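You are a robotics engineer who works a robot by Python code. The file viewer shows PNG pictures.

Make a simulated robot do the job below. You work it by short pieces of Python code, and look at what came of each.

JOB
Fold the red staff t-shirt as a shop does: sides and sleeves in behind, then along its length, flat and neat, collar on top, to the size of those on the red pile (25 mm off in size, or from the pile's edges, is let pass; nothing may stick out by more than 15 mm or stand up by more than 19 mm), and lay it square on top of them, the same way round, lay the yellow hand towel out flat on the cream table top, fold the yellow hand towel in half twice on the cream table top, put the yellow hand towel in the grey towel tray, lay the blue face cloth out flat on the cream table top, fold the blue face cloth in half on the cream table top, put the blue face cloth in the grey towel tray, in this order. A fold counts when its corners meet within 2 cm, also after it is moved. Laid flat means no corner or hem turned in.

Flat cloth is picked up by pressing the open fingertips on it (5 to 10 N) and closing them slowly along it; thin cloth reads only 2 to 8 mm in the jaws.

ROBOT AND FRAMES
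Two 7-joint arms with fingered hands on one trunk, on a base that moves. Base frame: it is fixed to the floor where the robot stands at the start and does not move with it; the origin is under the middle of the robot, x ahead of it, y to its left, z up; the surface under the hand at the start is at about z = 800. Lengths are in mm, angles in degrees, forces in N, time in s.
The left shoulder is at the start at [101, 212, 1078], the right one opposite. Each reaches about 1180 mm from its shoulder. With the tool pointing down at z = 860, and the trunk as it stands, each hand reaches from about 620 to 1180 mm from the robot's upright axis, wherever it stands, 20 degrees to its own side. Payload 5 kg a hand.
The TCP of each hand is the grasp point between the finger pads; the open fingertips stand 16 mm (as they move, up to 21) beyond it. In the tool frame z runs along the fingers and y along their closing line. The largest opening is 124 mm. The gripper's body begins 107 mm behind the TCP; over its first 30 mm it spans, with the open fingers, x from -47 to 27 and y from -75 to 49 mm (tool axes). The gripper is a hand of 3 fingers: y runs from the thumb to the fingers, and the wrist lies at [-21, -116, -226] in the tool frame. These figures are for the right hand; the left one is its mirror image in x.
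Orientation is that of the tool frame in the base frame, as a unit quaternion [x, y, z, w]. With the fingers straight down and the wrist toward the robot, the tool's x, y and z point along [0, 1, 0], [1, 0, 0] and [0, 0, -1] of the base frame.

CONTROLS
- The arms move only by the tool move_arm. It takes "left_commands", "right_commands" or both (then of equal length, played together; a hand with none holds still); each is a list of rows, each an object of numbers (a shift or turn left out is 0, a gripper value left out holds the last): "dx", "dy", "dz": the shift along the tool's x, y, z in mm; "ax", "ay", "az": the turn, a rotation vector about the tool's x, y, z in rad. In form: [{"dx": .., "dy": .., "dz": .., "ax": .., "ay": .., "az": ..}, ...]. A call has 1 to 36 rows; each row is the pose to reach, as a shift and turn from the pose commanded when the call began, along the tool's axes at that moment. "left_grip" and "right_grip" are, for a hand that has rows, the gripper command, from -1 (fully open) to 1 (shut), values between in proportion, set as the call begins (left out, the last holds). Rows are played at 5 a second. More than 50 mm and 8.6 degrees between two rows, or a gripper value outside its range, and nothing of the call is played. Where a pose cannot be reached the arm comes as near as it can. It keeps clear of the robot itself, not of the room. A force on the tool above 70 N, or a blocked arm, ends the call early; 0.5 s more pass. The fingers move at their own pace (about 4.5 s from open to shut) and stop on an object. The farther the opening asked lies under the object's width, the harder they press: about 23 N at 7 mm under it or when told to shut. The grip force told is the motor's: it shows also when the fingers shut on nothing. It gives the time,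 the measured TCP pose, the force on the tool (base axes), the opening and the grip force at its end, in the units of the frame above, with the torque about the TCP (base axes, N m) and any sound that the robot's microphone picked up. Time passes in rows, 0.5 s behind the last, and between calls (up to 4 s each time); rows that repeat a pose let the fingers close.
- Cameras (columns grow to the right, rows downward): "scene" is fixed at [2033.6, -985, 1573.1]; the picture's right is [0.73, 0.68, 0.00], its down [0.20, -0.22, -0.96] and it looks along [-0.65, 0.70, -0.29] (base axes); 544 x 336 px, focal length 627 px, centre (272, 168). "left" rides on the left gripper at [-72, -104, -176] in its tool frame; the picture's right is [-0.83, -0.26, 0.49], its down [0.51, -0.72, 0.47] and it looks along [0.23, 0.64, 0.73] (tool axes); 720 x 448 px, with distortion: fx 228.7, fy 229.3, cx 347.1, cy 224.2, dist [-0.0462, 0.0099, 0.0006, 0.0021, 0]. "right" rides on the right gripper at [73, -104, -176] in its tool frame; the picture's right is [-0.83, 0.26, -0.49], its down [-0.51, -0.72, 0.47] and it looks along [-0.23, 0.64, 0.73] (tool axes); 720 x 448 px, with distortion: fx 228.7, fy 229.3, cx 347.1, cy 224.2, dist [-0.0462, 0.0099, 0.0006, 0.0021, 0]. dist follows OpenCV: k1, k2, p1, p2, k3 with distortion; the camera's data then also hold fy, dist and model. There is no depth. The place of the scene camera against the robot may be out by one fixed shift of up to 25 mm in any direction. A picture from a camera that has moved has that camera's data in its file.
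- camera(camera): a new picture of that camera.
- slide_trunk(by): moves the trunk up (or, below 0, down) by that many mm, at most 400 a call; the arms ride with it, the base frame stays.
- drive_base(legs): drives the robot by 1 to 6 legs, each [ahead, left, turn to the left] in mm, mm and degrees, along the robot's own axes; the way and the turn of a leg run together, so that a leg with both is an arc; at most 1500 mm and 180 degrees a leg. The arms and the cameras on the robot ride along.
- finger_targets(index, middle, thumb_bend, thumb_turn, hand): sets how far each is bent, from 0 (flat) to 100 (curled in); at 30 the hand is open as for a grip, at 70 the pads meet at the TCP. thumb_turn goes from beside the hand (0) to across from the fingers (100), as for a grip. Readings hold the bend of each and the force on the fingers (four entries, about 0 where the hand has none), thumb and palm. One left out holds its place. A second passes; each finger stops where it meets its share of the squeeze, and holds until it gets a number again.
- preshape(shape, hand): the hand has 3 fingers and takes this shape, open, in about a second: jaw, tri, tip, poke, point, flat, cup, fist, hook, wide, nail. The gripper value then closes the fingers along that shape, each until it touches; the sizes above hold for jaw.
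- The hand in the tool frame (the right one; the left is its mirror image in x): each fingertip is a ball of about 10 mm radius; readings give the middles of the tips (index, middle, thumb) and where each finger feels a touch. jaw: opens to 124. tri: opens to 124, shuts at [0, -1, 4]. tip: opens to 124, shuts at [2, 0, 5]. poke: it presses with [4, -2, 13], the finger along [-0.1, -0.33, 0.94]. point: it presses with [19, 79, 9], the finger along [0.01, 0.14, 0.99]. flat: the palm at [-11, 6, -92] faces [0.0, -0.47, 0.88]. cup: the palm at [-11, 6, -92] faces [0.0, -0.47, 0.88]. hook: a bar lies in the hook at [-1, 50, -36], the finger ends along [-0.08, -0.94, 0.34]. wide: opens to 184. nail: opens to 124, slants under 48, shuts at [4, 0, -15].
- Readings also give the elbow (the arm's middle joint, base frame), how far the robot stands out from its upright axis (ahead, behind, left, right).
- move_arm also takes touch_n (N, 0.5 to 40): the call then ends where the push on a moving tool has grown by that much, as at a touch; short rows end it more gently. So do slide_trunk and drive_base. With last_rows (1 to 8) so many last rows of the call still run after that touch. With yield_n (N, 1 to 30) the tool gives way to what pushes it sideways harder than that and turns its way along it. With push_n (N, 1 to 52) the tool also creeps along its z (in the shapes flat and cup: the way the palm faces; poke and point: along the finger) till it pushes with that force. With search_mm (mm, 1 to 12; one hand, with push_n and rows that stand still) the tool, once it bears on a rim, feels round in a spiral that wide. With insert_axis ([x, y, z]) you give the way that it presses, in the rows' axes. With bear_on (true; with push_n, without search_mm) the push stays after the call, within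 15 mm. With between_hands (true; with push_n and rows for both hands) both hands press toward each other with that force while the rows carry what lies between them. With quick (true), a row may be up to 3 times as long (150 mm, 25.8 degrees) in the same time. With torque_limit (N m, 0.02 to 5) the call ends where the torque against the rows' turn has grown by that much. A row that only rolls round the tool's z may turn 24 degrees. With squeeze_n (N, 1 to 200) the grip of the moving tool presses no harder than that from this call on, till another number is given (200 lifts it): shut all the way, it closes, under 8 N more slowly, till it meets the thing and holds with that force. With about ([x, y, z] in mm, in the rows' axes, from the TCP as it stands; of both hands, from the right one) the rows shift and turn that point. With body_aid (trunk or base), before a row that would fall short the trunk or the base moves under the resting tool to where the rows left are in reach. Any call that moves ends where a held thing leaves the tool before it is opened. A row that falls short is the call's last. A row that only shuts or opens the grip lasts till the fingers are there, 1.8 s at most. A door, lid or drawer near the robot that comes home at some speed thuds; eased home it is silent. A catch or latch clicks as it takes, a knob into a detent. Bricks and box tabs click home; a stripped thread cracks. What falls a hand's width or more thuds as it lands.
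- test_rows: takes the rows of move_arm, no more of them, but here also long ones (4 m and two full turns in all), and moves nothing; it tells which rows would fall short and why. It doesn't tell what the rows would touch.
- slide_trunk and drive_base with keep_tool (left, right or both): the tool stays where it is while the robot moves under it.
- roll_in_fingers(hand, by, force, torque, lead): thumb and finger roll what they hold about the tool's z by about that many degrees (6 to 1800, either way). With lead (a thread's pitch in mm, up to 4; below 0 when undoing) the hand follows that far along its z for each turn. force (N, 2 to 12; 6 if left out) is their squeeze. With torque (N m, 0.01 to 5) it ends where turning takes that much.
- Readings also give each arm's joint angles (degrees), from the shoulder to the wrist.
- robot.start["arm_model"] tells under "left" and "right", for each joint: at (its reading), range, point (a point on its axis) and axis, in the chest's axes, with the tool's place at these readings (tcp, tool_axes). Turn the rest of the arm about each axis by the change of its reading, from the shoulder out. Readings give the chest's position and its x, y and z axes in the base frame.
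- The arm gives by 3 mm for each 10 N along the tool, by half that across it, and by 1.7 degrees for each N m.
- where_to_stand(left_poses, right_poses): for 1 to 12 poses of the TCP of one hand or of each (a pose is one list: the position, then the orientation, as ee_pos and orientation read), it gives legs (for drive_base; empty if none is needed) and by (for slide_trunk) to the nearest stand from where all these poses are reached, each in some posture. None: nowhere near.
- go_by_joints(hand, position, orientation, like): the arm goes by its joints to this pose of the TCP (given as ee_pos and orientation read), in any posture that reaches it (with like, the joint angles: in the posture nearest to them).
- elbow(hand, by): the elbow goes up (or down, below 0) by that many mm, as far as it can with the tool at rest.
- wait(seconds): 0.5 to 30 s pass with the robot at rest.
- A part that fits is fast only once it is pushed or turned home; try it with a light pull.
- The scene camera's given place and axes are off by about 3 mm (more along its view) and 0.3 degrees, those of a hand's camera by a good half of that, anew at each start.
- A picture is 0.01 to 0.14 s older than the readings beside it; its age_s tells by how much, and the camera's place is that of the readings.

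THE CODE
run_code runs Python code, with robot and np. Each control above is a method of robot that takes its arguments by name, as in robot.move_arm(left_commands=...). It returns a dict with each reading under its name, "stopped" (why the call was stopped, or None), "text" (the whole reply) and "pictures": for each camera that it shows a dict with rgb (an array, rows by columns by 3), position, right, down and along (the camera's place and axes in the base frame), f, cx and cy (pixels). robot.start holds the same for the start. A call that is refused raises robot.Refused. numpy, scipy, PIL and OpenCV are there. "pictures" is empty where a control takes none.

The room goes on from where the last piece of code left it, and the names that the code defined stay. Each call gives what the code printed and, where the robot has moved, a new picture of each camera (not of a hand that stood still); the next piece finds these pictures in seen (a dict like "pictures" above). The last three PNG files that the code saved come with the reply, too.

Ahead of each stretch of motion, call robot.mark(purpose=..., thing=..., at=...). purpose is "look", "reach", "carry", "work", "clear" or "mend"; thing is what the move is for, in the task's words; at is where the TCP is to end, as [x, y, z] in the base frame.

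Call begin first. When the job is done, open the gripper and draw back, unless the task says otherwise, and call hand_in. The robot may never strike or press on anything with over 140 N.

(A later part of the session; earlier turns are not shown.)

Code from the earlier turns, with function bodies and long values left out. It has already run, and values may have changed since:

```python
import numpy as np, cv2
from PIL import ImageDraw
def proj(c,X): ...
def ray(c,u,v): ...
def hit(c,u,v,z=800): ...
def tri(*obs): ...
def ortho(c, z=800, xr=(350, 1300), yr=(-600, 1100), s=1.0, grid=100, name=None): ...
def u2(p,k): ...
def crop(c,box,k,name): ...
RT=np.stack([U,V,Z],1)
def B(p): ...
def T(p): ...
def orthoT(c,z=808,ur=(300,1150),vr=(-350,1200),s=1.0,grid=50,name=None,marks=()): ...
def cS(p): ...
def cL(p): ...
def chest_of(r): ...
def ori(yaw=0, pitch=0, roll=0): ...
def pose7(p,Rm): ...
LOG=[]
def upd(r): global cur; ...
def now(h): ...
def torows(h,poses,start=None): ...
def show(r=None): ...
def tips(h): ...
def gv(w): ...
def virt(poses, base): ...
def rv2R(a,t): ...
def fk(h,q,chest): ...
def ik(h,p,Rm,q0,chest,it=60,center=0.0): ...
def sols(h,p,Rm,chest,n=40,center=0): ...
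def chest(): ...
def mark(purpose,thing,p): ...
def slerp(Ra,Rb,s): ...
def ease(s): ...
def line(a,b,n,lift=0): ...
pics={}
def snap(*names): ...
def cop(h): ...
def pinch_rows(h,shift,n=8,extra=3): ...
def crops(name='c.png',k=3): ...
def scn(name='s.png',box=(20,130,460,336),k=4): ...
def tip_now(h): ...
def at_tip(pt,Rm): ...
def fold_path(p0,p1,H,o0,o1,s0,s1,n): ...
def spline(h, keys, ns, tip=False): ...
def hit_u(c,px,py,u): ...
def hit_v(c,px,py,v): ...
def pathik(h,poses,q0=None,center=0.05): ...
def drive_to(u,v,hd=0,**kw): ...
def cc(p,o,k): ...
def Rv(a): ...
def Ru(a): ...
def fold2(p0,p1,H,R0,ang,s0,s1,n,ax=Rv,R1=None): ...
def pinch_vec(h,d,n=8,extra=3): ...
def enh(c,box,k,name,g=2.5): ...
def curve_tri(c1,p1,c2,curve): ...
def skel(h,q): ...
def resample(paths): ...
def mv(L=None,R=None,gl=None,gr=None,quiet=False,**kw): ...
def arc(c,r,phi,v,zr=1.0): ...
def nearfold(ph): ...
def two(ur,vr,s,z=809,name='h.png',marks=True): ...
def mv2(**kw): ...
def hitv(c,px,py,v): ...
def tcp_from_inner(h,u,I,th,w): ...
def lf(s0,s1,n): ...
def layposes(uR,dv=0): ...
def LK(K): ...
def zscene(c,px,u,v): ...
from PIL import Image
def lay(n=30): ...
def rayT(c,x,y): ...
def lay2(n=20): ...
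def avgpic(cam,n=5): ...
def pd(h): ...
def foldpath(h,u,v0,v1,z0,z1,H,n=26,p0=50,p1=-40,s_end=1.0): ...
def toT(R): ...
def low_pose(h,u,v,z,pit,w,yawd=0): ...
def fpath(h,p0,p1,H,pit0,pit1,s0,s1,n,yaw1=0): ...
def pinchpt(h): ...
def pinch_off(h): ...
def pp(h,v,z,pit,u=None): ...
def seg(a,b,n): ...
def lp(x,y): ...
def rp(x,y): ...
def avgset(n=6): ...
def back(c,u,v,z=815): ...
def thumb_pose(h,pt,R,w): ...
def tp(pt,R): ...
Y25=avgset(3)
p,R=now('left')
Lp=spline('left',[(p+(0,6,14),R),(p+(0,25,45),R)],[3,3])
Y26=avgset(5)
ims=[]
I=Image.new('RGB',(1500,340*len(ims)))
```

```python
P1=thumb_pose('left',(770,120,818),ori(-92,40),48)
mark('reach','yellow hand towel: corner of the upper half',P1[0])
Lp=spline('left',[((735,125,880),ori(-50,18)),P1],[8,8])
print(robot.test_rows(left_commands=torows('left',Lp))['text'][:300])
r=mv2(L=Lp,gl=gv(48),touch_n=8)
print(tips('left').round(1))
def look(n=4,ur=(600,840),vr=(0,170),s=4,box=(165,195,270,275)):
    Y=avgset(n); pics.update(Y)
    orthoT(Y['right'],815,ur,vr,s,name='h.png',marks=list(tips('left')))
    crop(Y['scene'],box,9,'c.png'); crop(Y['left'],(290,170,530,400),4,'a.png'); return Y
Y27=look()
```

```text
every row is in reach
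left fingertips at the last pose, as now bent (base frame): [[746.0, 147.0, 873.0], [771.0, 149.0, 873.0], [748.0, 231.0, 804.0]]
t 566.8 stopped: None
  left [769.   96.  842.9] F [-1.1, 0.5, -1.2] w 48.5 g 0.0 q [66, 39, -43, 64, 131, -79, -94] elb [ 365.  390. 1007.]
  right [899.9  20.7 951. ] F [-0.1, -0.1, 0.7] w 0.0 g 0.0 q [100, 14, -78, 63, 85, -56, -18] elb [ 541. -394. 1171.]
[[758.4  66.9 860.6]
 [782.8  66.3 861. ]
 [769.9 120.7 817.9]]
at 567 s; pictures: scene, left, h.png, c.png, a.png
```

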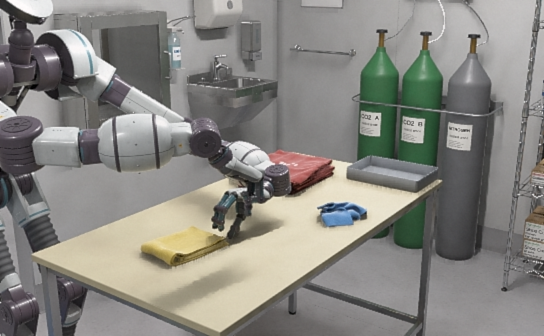

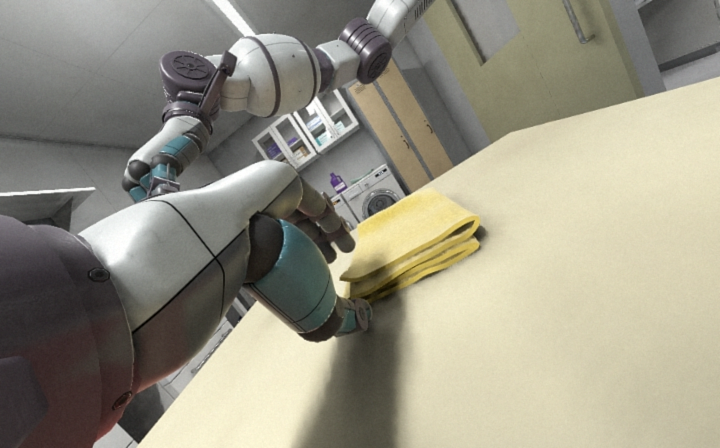

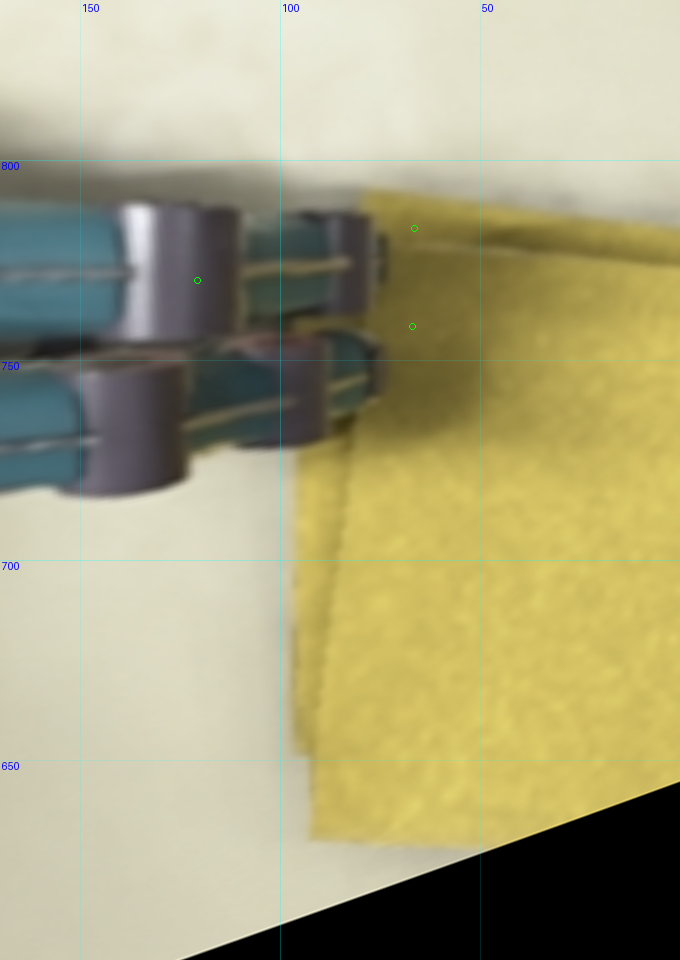

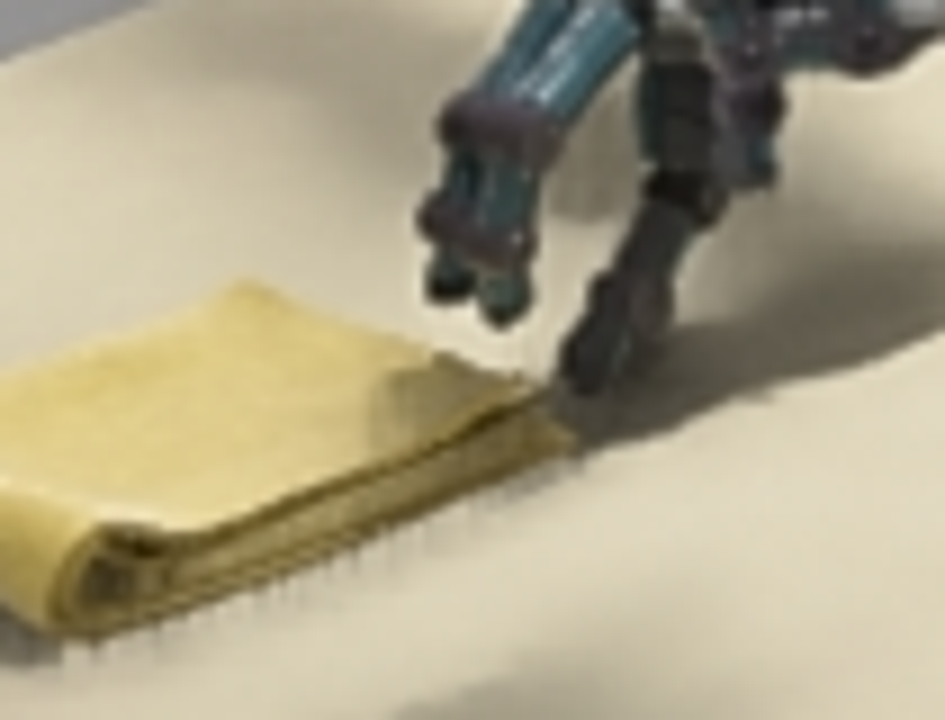

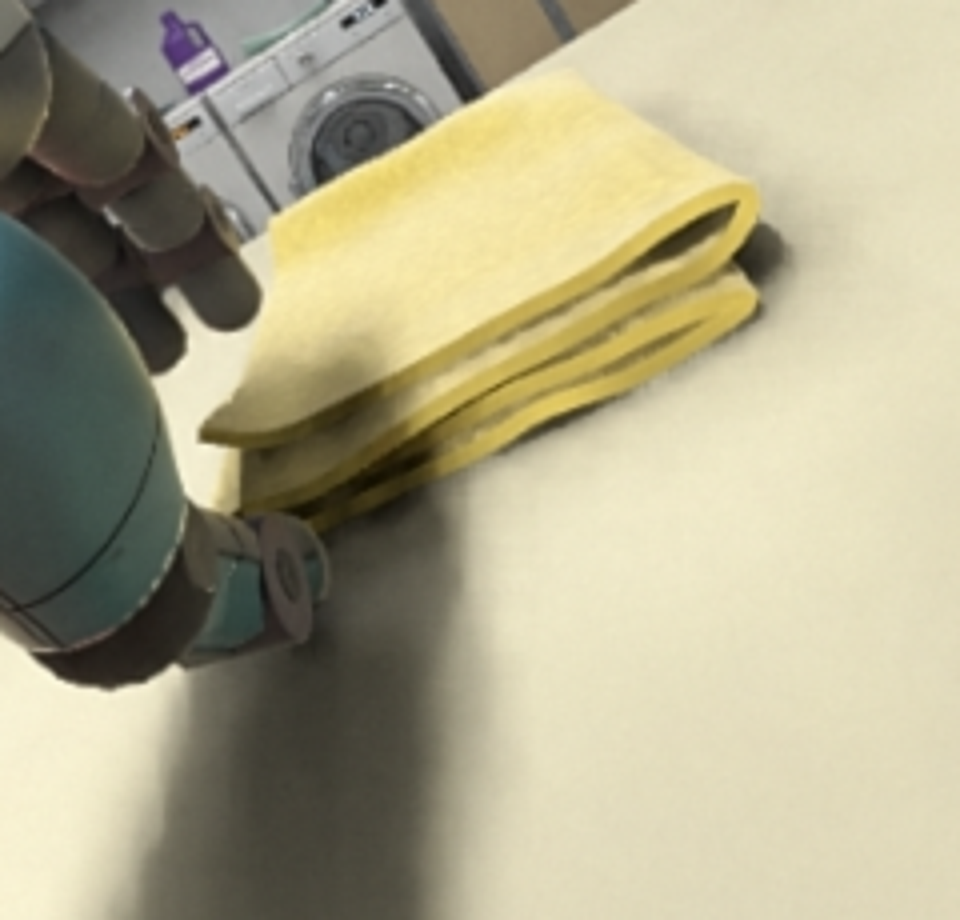

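```python
for n,uv,l in [('top',(779,78.5),(339.8,279.2)),('2nd',(773,95.5),(350,298)),('botnear',(651,96.5),(290+757/4,170+300/4))]:
    X,res=tri((Y26['right'],*back(Y26['right'],*uv)),(Y27['left'],*l)); print(n,T(X).round(1),res)
for n,uv,l in [('top',(805,75.5),(339.8,279.2)),('2nd',(785,96),(350,298))]:
    X,res=tri((Y26['left'],*back(Y26['left'],*uv)),(Y27['left'],*l)); print(n,'LL',T(X).round(1),res)
print(T(Y27['left']['position']))
# side view rectified on the plane v=92
def sideT(c,v,ur,zr,s,name=None,marks=()):
    us=np.arange(ur[1],ur[0],-1/s); zs=np.arange(zr[1],zr[0],-1/s); U,Z=np.meshgrid(us,zs)
    X=np.stack([U,np.full_like(U,v),Z],-1)@RT.T
    uv=np.nan_to_num(proj(c,X),nan=-10).astype(np.float32)
    I=Image.fromarray(cv2.remap(c['rgb'],uv[...,0],uv[...,1],cv2.INTER_CUBIC)); d=ImageDraw.Draw(I,'RGBA')
    for x in range(int(np.ceil(ur[0]/20))*20,ur[1],20): d.line([((ur[1]-x)*s,0),((ur[1]-x)*s,I.height)],fill=(0,255,255,60)); d.text(((ur[1]-x)*s+2,2),str(x),fill=(0,0,255,255))
    for z in range(int(np.ceil(zr[0]/10))*10,zr[1],10): d.line([(0,(zr[1]-z)*s),(I.width,(zr[1]-z)*s)],fill=(0,255,255,60)); d.text((2,(zr[1]-z)*s),str(z),fill=(0,0,255,255))
    if name: I.save(name)
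    return I
sideT(Y27['left'],93,(620,820),(790,870),6,'a.png');
```

```text
top [783.1  73.5 832.1] [np.float64(3.8), np.float64(3.8)]
2nd [776.9  95.4 818.6] [np.float64(4.0), np.float64(4.0)]
botnear [652.6  98.8 807.8] [np.float64(4.4), np.float64(4.4)]
top LL [787.5  73.  831.9] [np.float64(0.2), np.float64(0.2)]
2nd LL [781.5  95.1 818.4] [np.float64(0.2), np.float64(0.2)]
[703.11364656 291.77724383 911.3       ]
at 567 s; pictures: a.png
```

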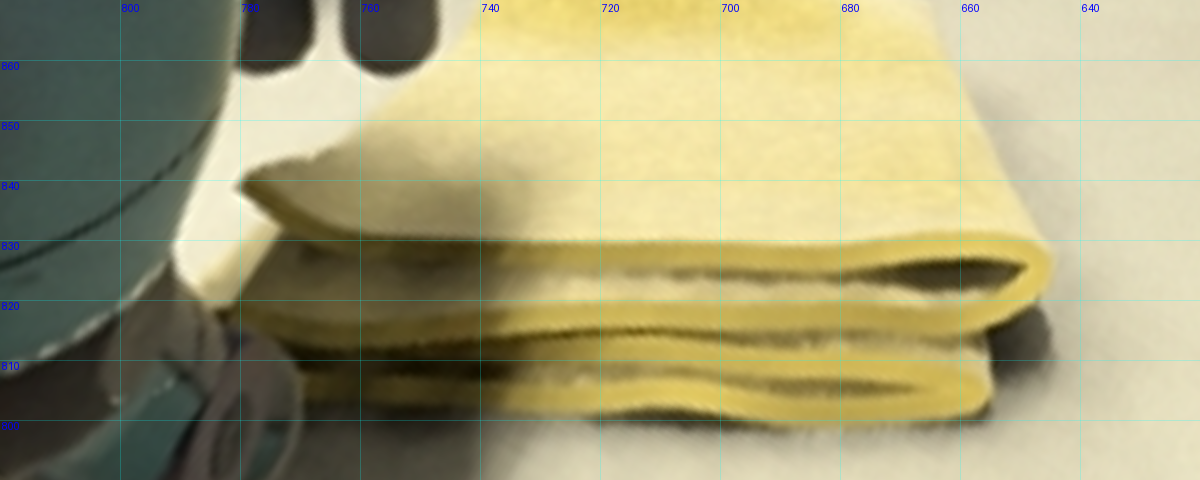

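```python
R40=ori(-92,40)
ks=[tp((775,110,814.5),R40),tp((775,101,814.5),R40),tp((775,96,824),R40),tp((775,88,836),R40)]
mark('work','yellow hand towel: square the corners',ks[-1][0])
Lp=spline('left',ks,[3,2,3,3])
r=mv2(L=Lp,touch_n=8)
print(tips('left').round(1))
Y28=look()
```

```text
t 569.5 stopped: None
  left [774.4  63.6 860.5] F [-1.1, 0.2, -1.2] w 48.5 g 0.2 q [67, 38, -44, 66, 131, -76, -91] elb [ 372.  384. 1008.]
  right [900.1  20.6 950.6] F [0.0, -0.2, 0.6] w 0.0 g 0.0 q [100, 14, -78, 63, 85, -56, -18] elb [ 542. -394. 1171.]
[[763.8  34.6 878.2]
 [788.2  34.  878.7]
 [775.3  88.3 835.5]]
at 570 s; pictures: scene, left, h.png, c.png, a.png
```

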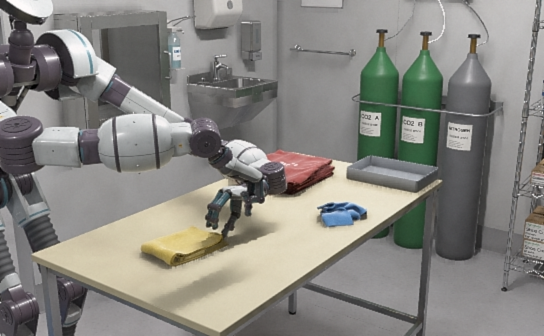

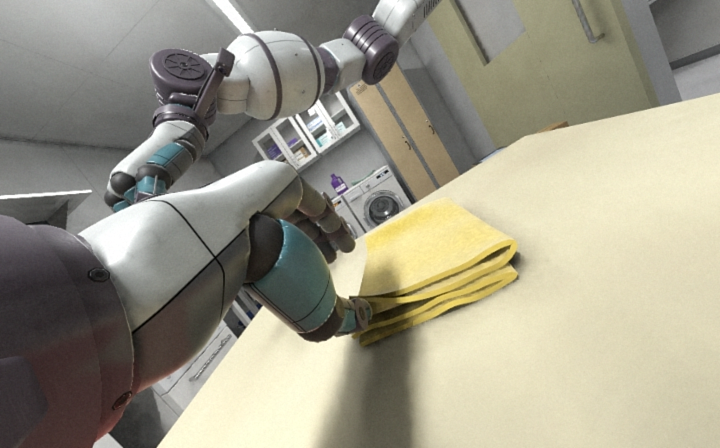

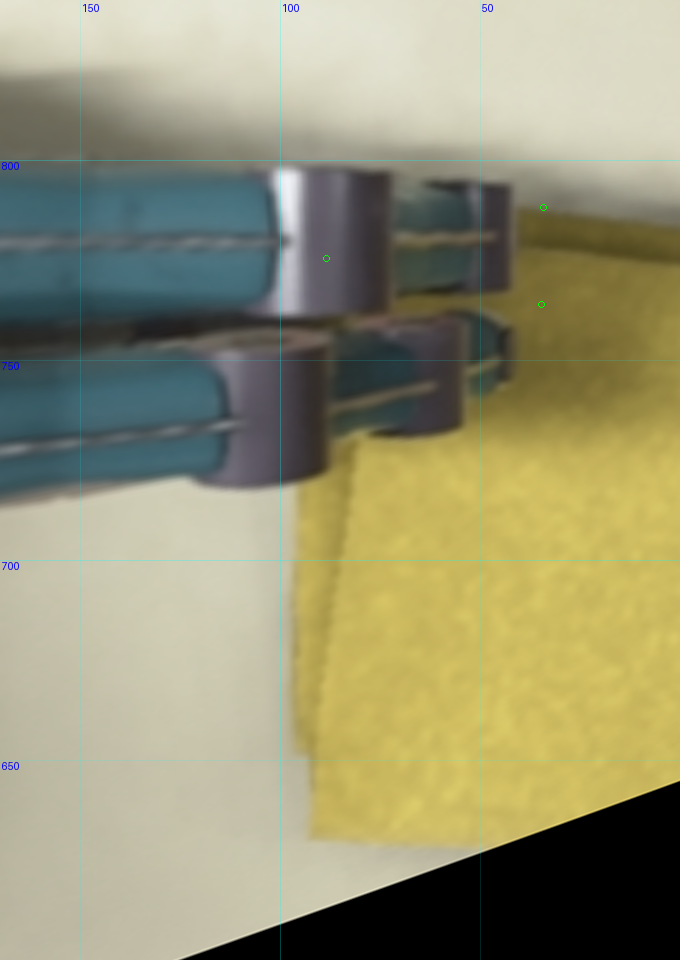

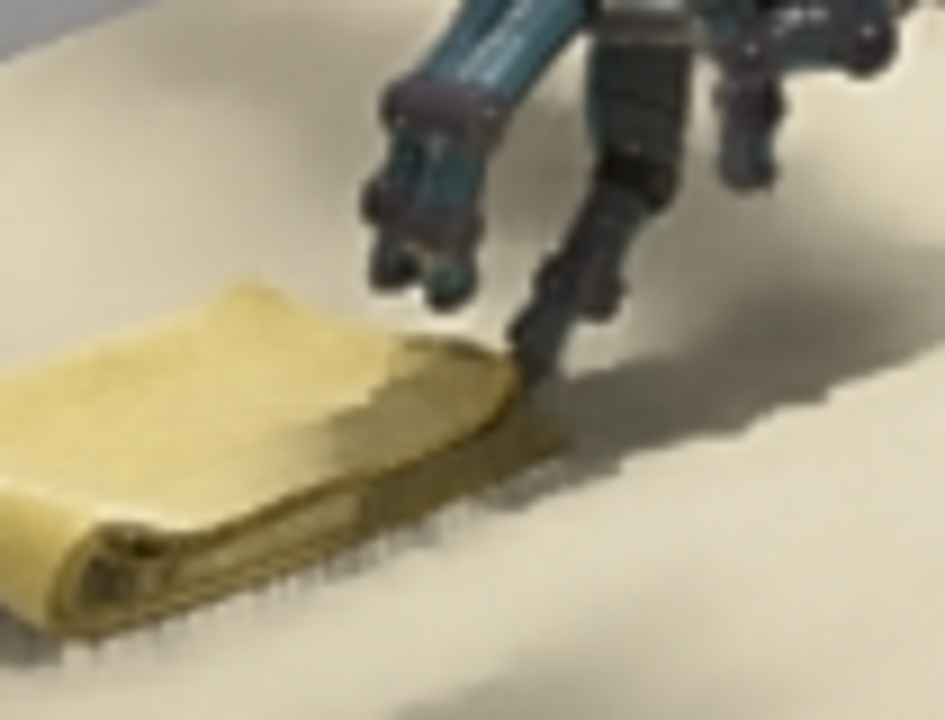

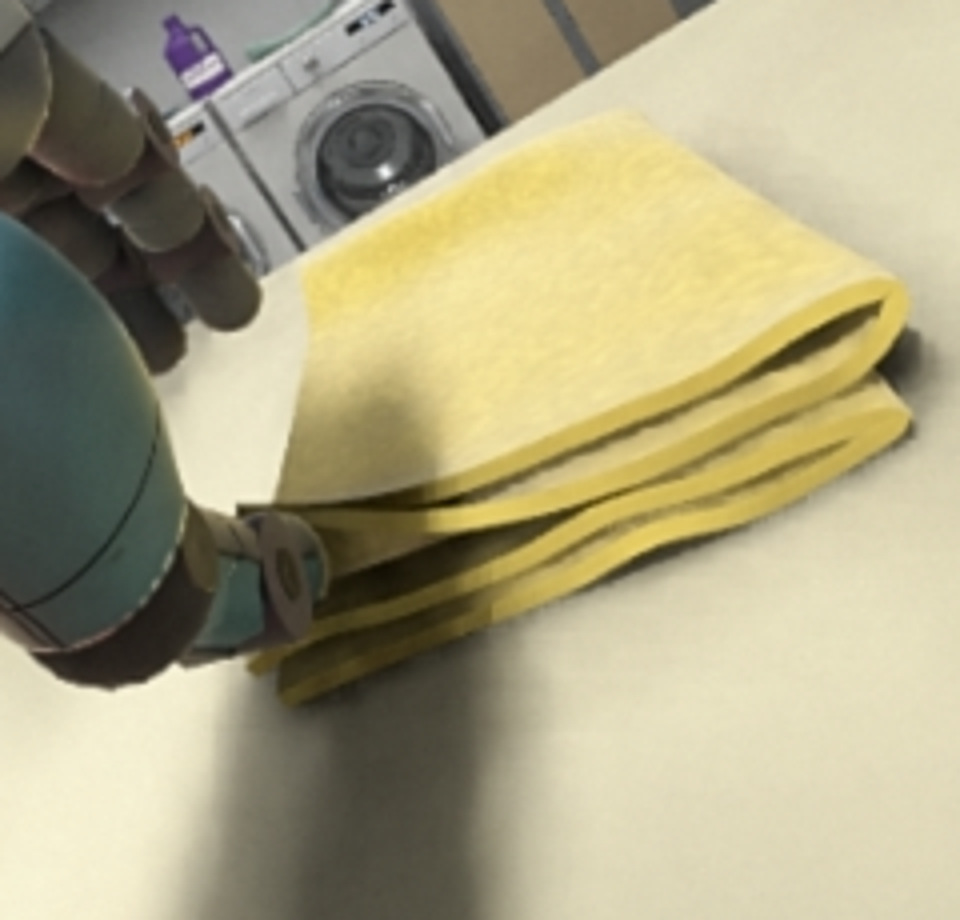

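```python
ks=[tp((775,80,832),R40),tp((775,73,827),R40)]
r=mv2(L=spline('left',ks,[2,2]),touch_n=8)
y=toT(R40)[:,1]
r=mv2(L=pinch_vec('left',-y*21,5,4),gl=1,squeeze_n=10)
print(tips('left').round(1),pd('left'))
Y29=look()
```

```text
t 570.9 stopped: None
  left [774.1  48.2 851.9] F [-0.9, 0.3, -1.1] w 48.5 g 0.0 q [67, 37, -44, 66, 130, -75, -91] elb [ 374.  376. 1002.]
  right [900.1  20.6 950.8] F [0.1, 0.1, 0.5] w 0.0 g 0.1 q [100, 14, -78, 63, 85, -56, -18] elb [ 542. -394. 1171.]
t 573.3 stopped: None
  left [774.7  64.3 838.4] F [-1.0, 0.4, -1.4] w 0.0 g 4.6 q [67, 37, -45, 64, 131, -76, -93] elb [ 373.  379. 1003.]
  right [900.1  20.6 950.8] F [0.1, 0.1, 0.6] w 0.0 g 0.0 q [100, 14, -78, 63, 85, -56, -18] elb [ 542. -394. 1171.]
[[765.2  57.3 836.8]
 [789.4  59.4 836.1]
 [775.   71.8 826.8]] [20.2 21.1]
at 573 s; pictures: scene, left, h.png, c.png, a.png
```

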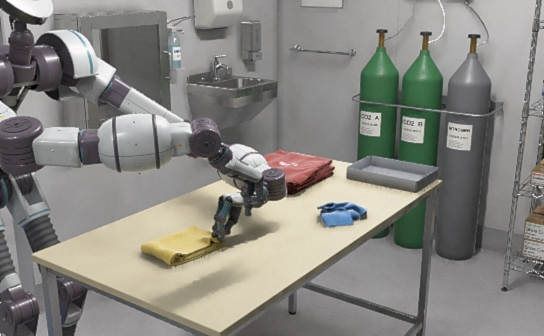

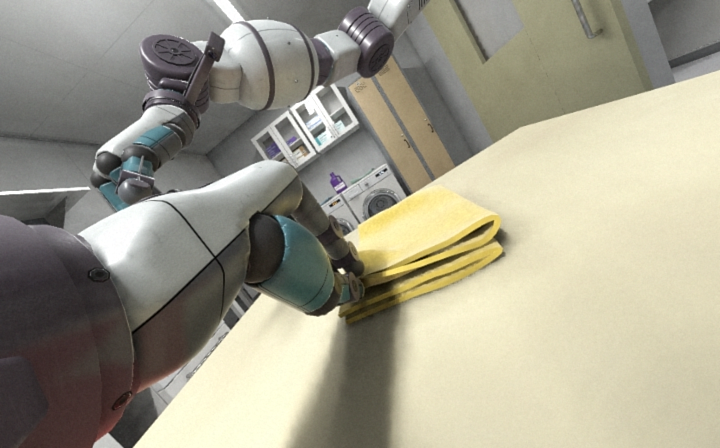

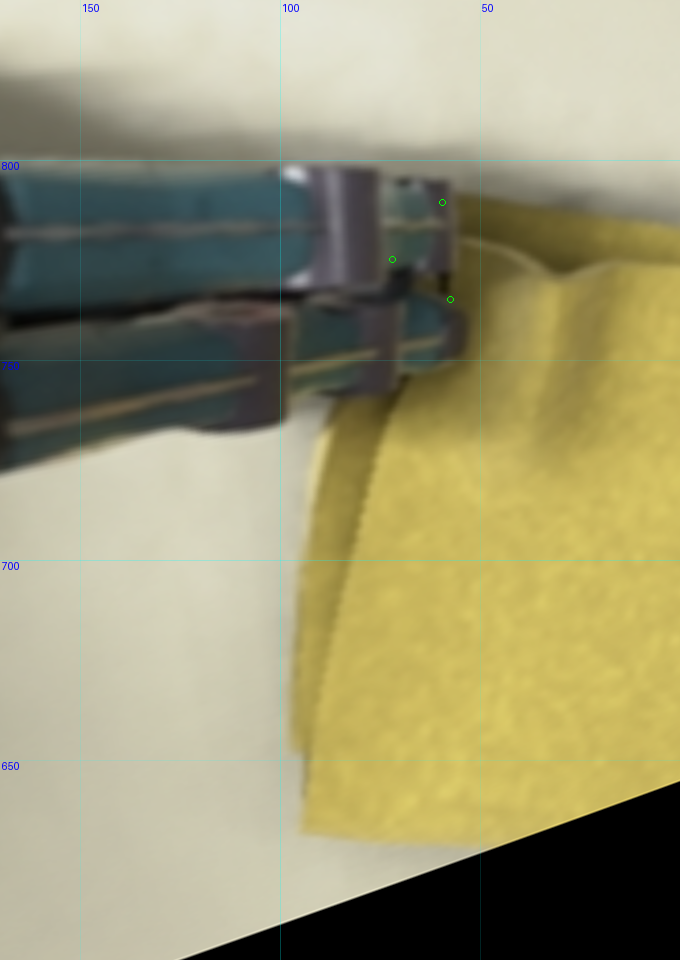

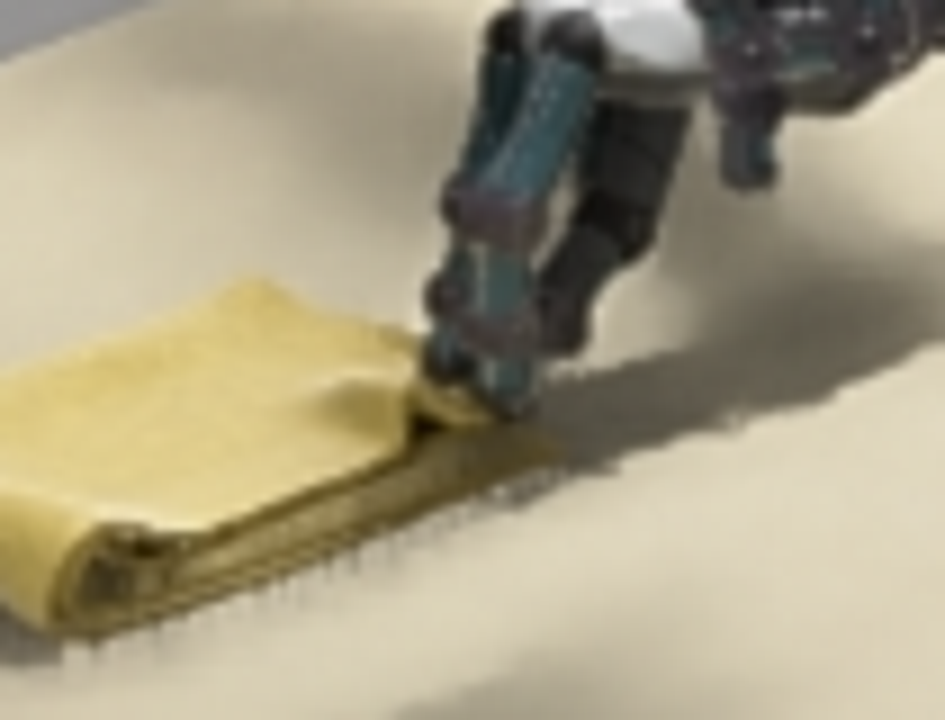

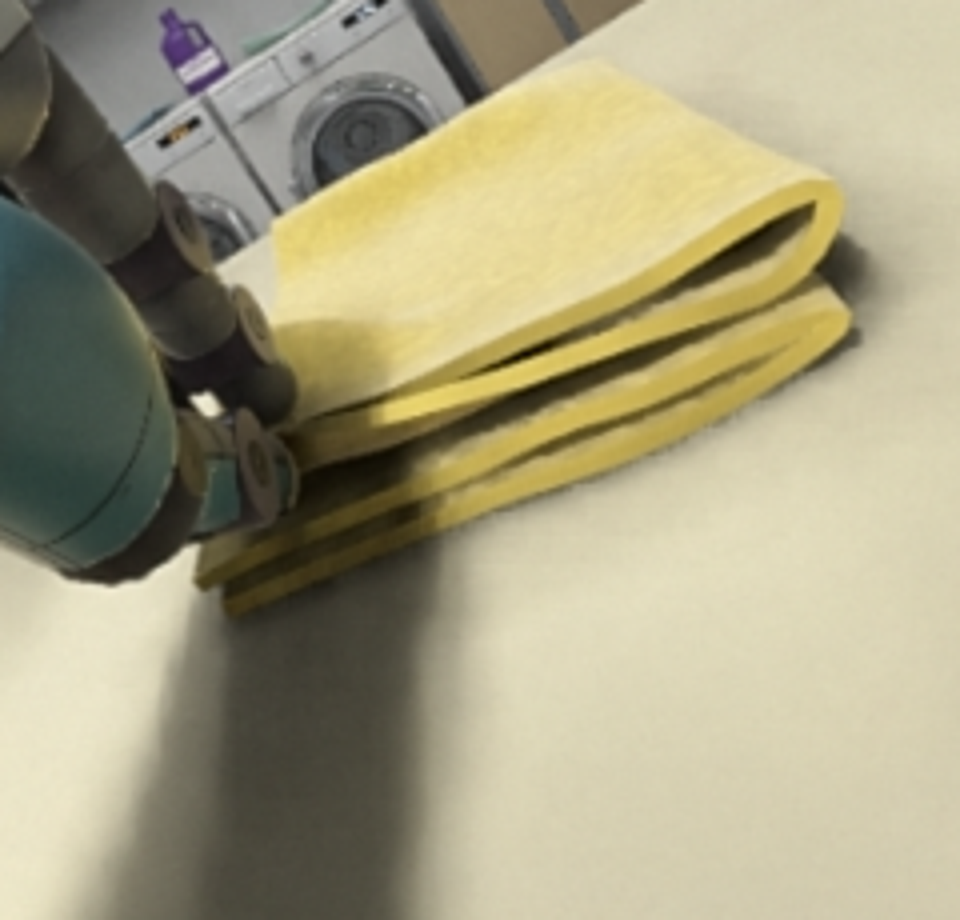

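```python
p,R=now('left'); PG=p.copy()
r=mv2(L=spline('left',[(p+(2,6,22),R),(p+(10,9,34),R)],[4,4]))
print(tips('left').round(1),pd('left'))
Y30=look(vr=(-100,170),ur=(600,840),s=3.5)
```

```text
t 575.4 stopped: None
  left [784.7  73.2 872.4] F [-0.8, 0.3, -1.5] w 0.0 g 3.1 q [69, 38, -44, 65, 131, -78, -90] elb [ 380.  383. 1015.]
  right [900.1  20.7 950.8] F [0.0, 0.1, 0.6] w 0.0 g 0.1 q [100, 14, -78, 63, 85, -56, -18] elb [ 542. -394. 1171.]
[[775.7  69.3 870.1]
 [800.1  64.6 871.4]
 [786.2  79.7 862.5]] [16.6 22.3]
at 576 s; pictures: scene, left, h.png, c.png, a.png
```

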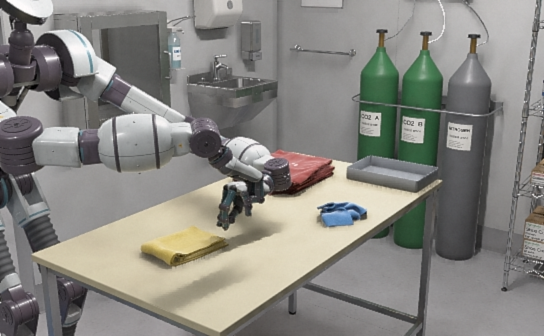

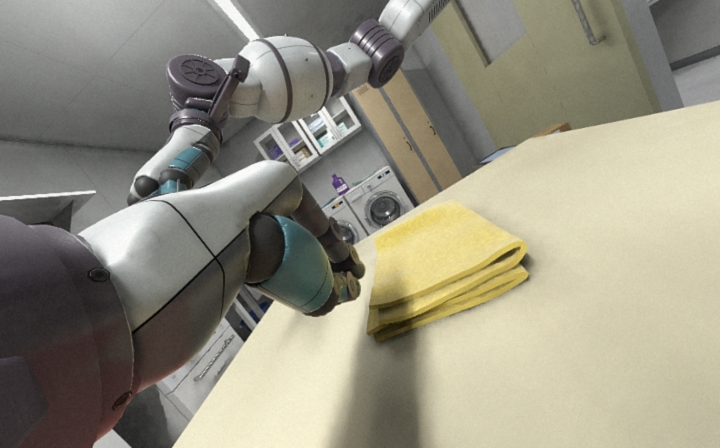

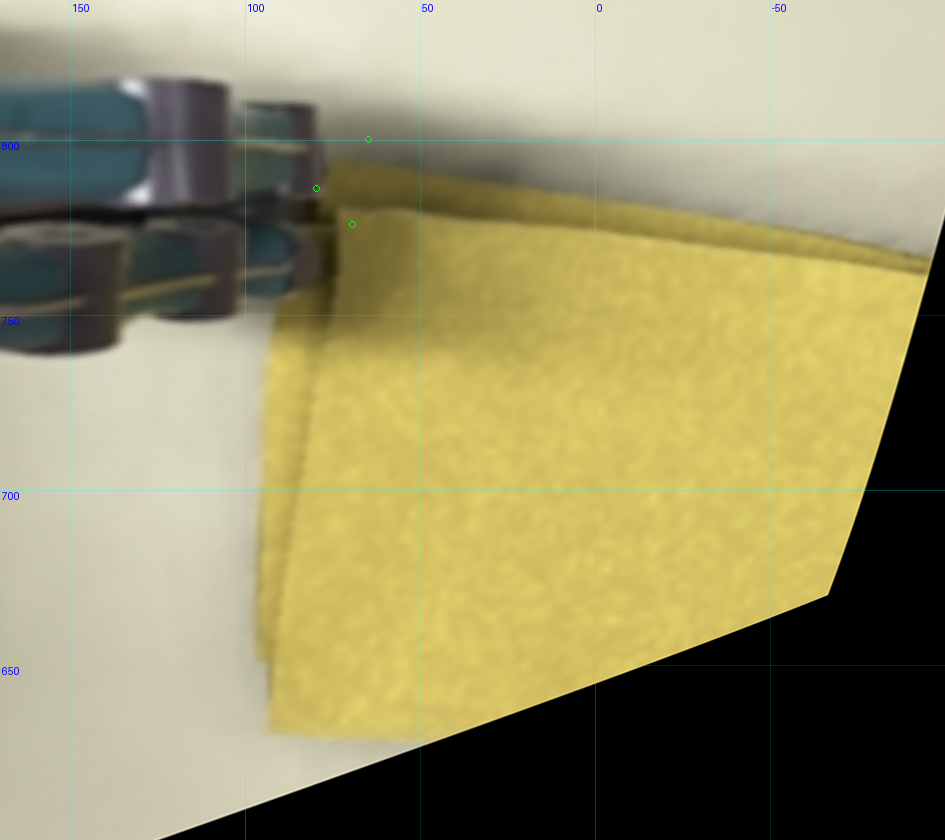

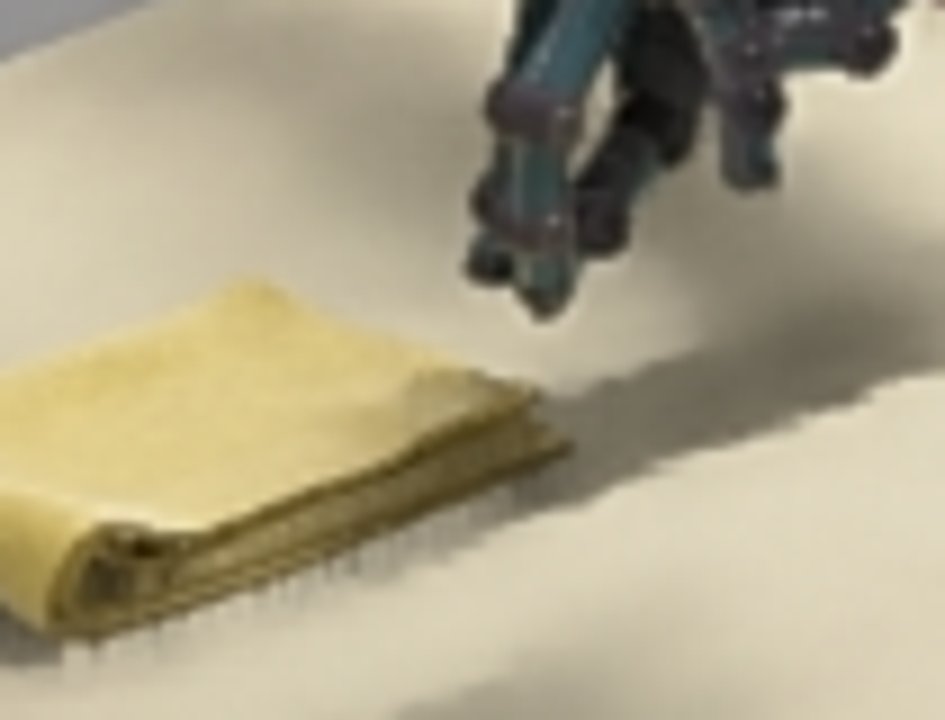

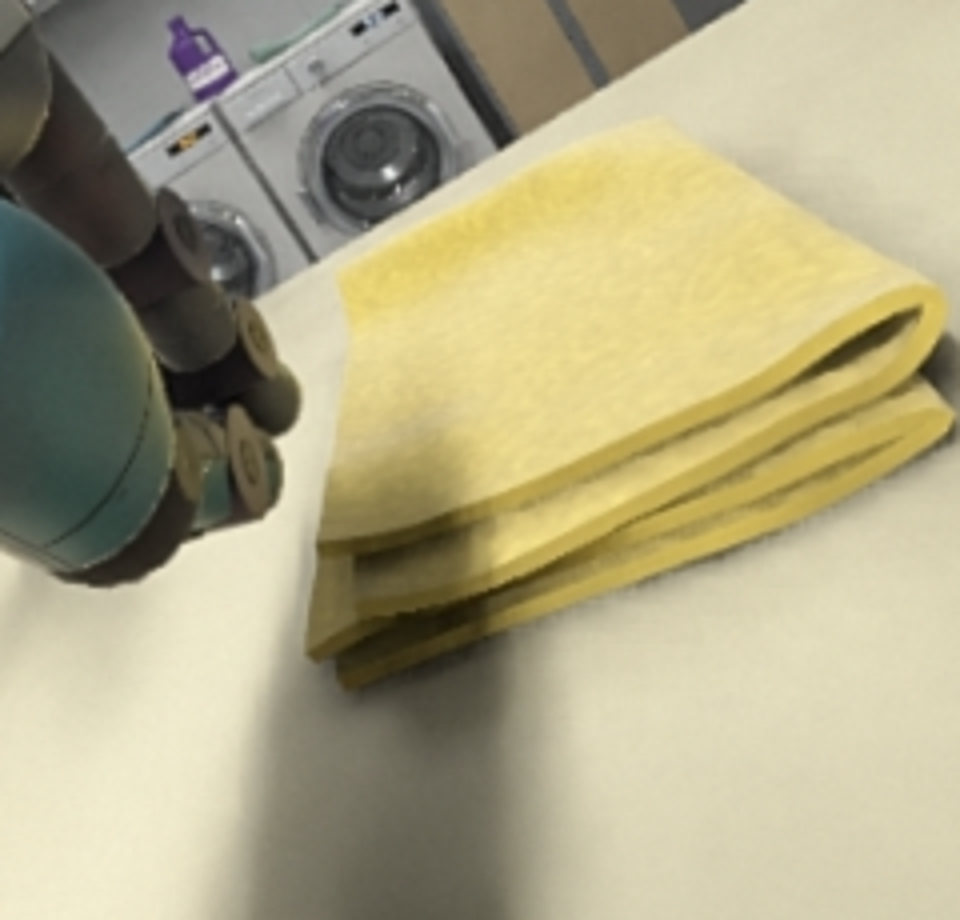

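```python
L_,R_,S_=Y30['left'],Y30['right'],Y30['scene']
crop(L_,(350,290,420,355),14,'a.png'); crop(S_,(205,225,240,255),26,'c.png'); orthoT(R_,815,(740,810),(40,120),10,name='h.png')
for n,l,uv in [('top',(369.8,306.5),(780,73.5)),('3rd',(366.8,333.8),(793,77))]:
    X,res=tri((R_,*back(R_,*uv)),(L_,*l)); print(n,T(X).round(1),res)
for n,l,zs in [('top',(369.8,306.5),(820,824,828)),('2nd',(379.3,322.5),(815,818,821)),('3rd',(366.8,333.8),(806,809,812)),('bot',(375.8,342),(801,803,805))]:
    print(n,[T(hit(L_,*l,z)).round(0) for z in zs])
```

```text
top [783.2  69.4 829.1] [np.float64(3.0), np.float64(3.0)]
3rd [796.8  79.9 811. ] [np.float64(4.0), np.float64(4.0)]
top [array([792.,  54., 820.]), array([789.,  61., 824.]), array([787.,  68., 828.])]
2nd [array([784.,  79., 815.]), array([783.,  83., 818.]), array([781.,  88., 821.])]
3rd [array([804.,  73., 806.]), array([802.,  77., 809.]), array([800.,  82., 812.])]
bot [array([797.,  83., 801.]), array([796.,  86., 803.]), array([795.,  89., 805.])]
at 576 s; pictures: a.png, c.png, h.png
```

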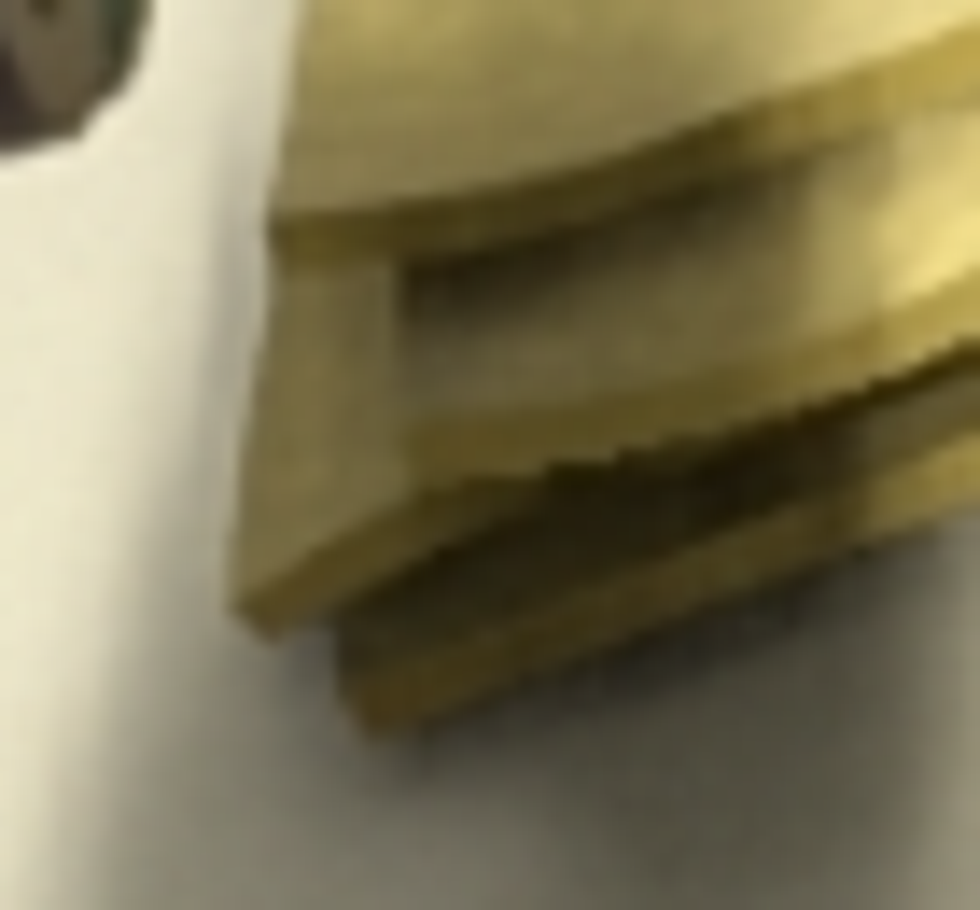

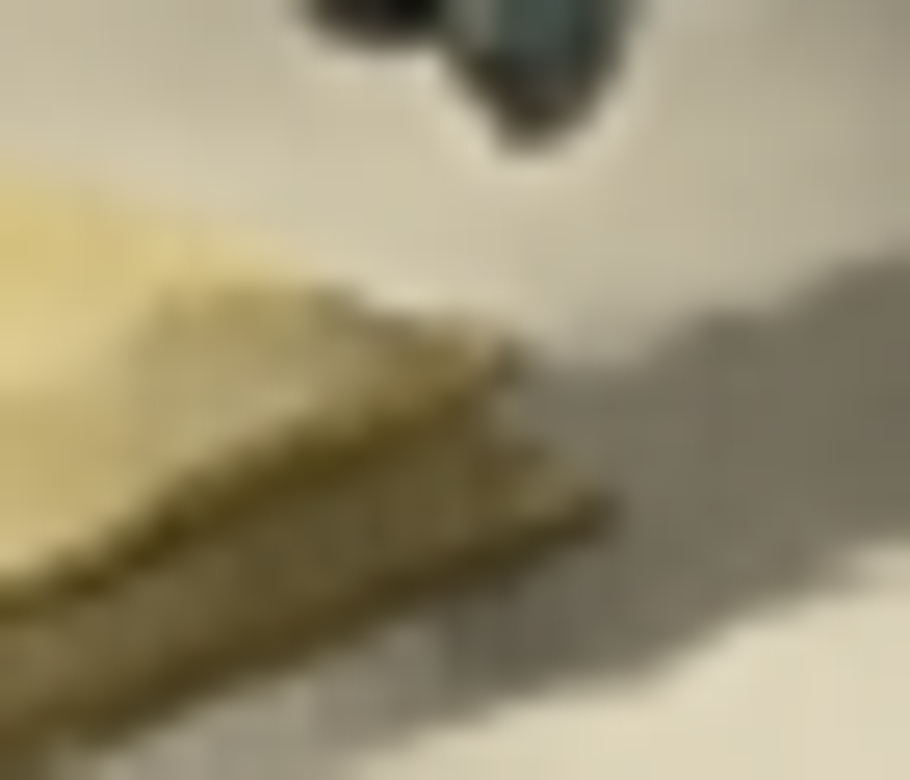

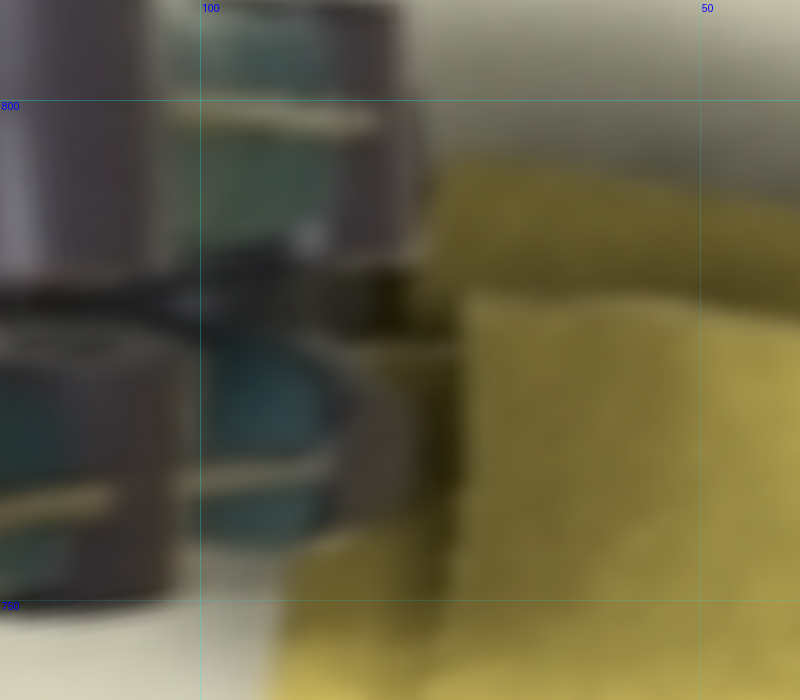

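```python
ks=[thumb_pose('left',(778,112,842),R40,48),thumb_pose('left',(773,108,820),R40,48)]
mark('mend','yellow hand towel: square the corners',ks[-1][0])
r=mv2(L=spline('left',ks,[5,4]),gl=gv(48),touch_n=8)
print(tips('left').round(1))
ks=[tp((773,96,819),R40),tp((773,91,828),R40),tp((770,83,842),R40),tp((764,77,854),R40),tp((771,76,842),R40),tp((778,74,829),R40)]
r=mv2(L=spline('left',ks,[3,2,3,3,2,2]),touch_n=8)
print(tips('left').round(1))
Y31=look(vr=(-100,170),ur=(600,840),s=3.5)
```

```text
t 578.0 stopped: None
  left [772.2  84.4 844.3] F [-1.0, 0.1, -1.7] w 46.2 g 0.1 q [67, 38, -44, 64, 132, -78, -93] elb [ 369.  388. 1007.]
  right [900.1  20.6 950.9] F [0.1, 0.2, 0.7] w 0.0 g 0.0 q [100, 14, -78, 63, 85, -56, -18] elb [ 542. -394. 1171.]
[[762.5  55.8 861.3]
 [787.3  55.5 861.5]
 [773.1 109.2 818.7]]
t 582.1 stopped: None
  left [777.1  49.2 855.3] F [-1.2, 0.1, -1.2] w 46.2 g 0.1 q [68, 36, -45, 66, 130, -76, -91] elb [ 378.  374. 1004.]
  right [900.1  20.7 950.8] F [0.1, 0.2, 0.4] w 0.0 g 0.2 q [100, 14, -78, 63, 85, -56, -18] elb [ 542. -394. 1171.]
[[767.2  20.7 872.4]
 [792.   20.2 872.5]
 [778.2  74.  829.7]]
at 582 s; pictures: scene, left, h.png, c.png, a.png
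```

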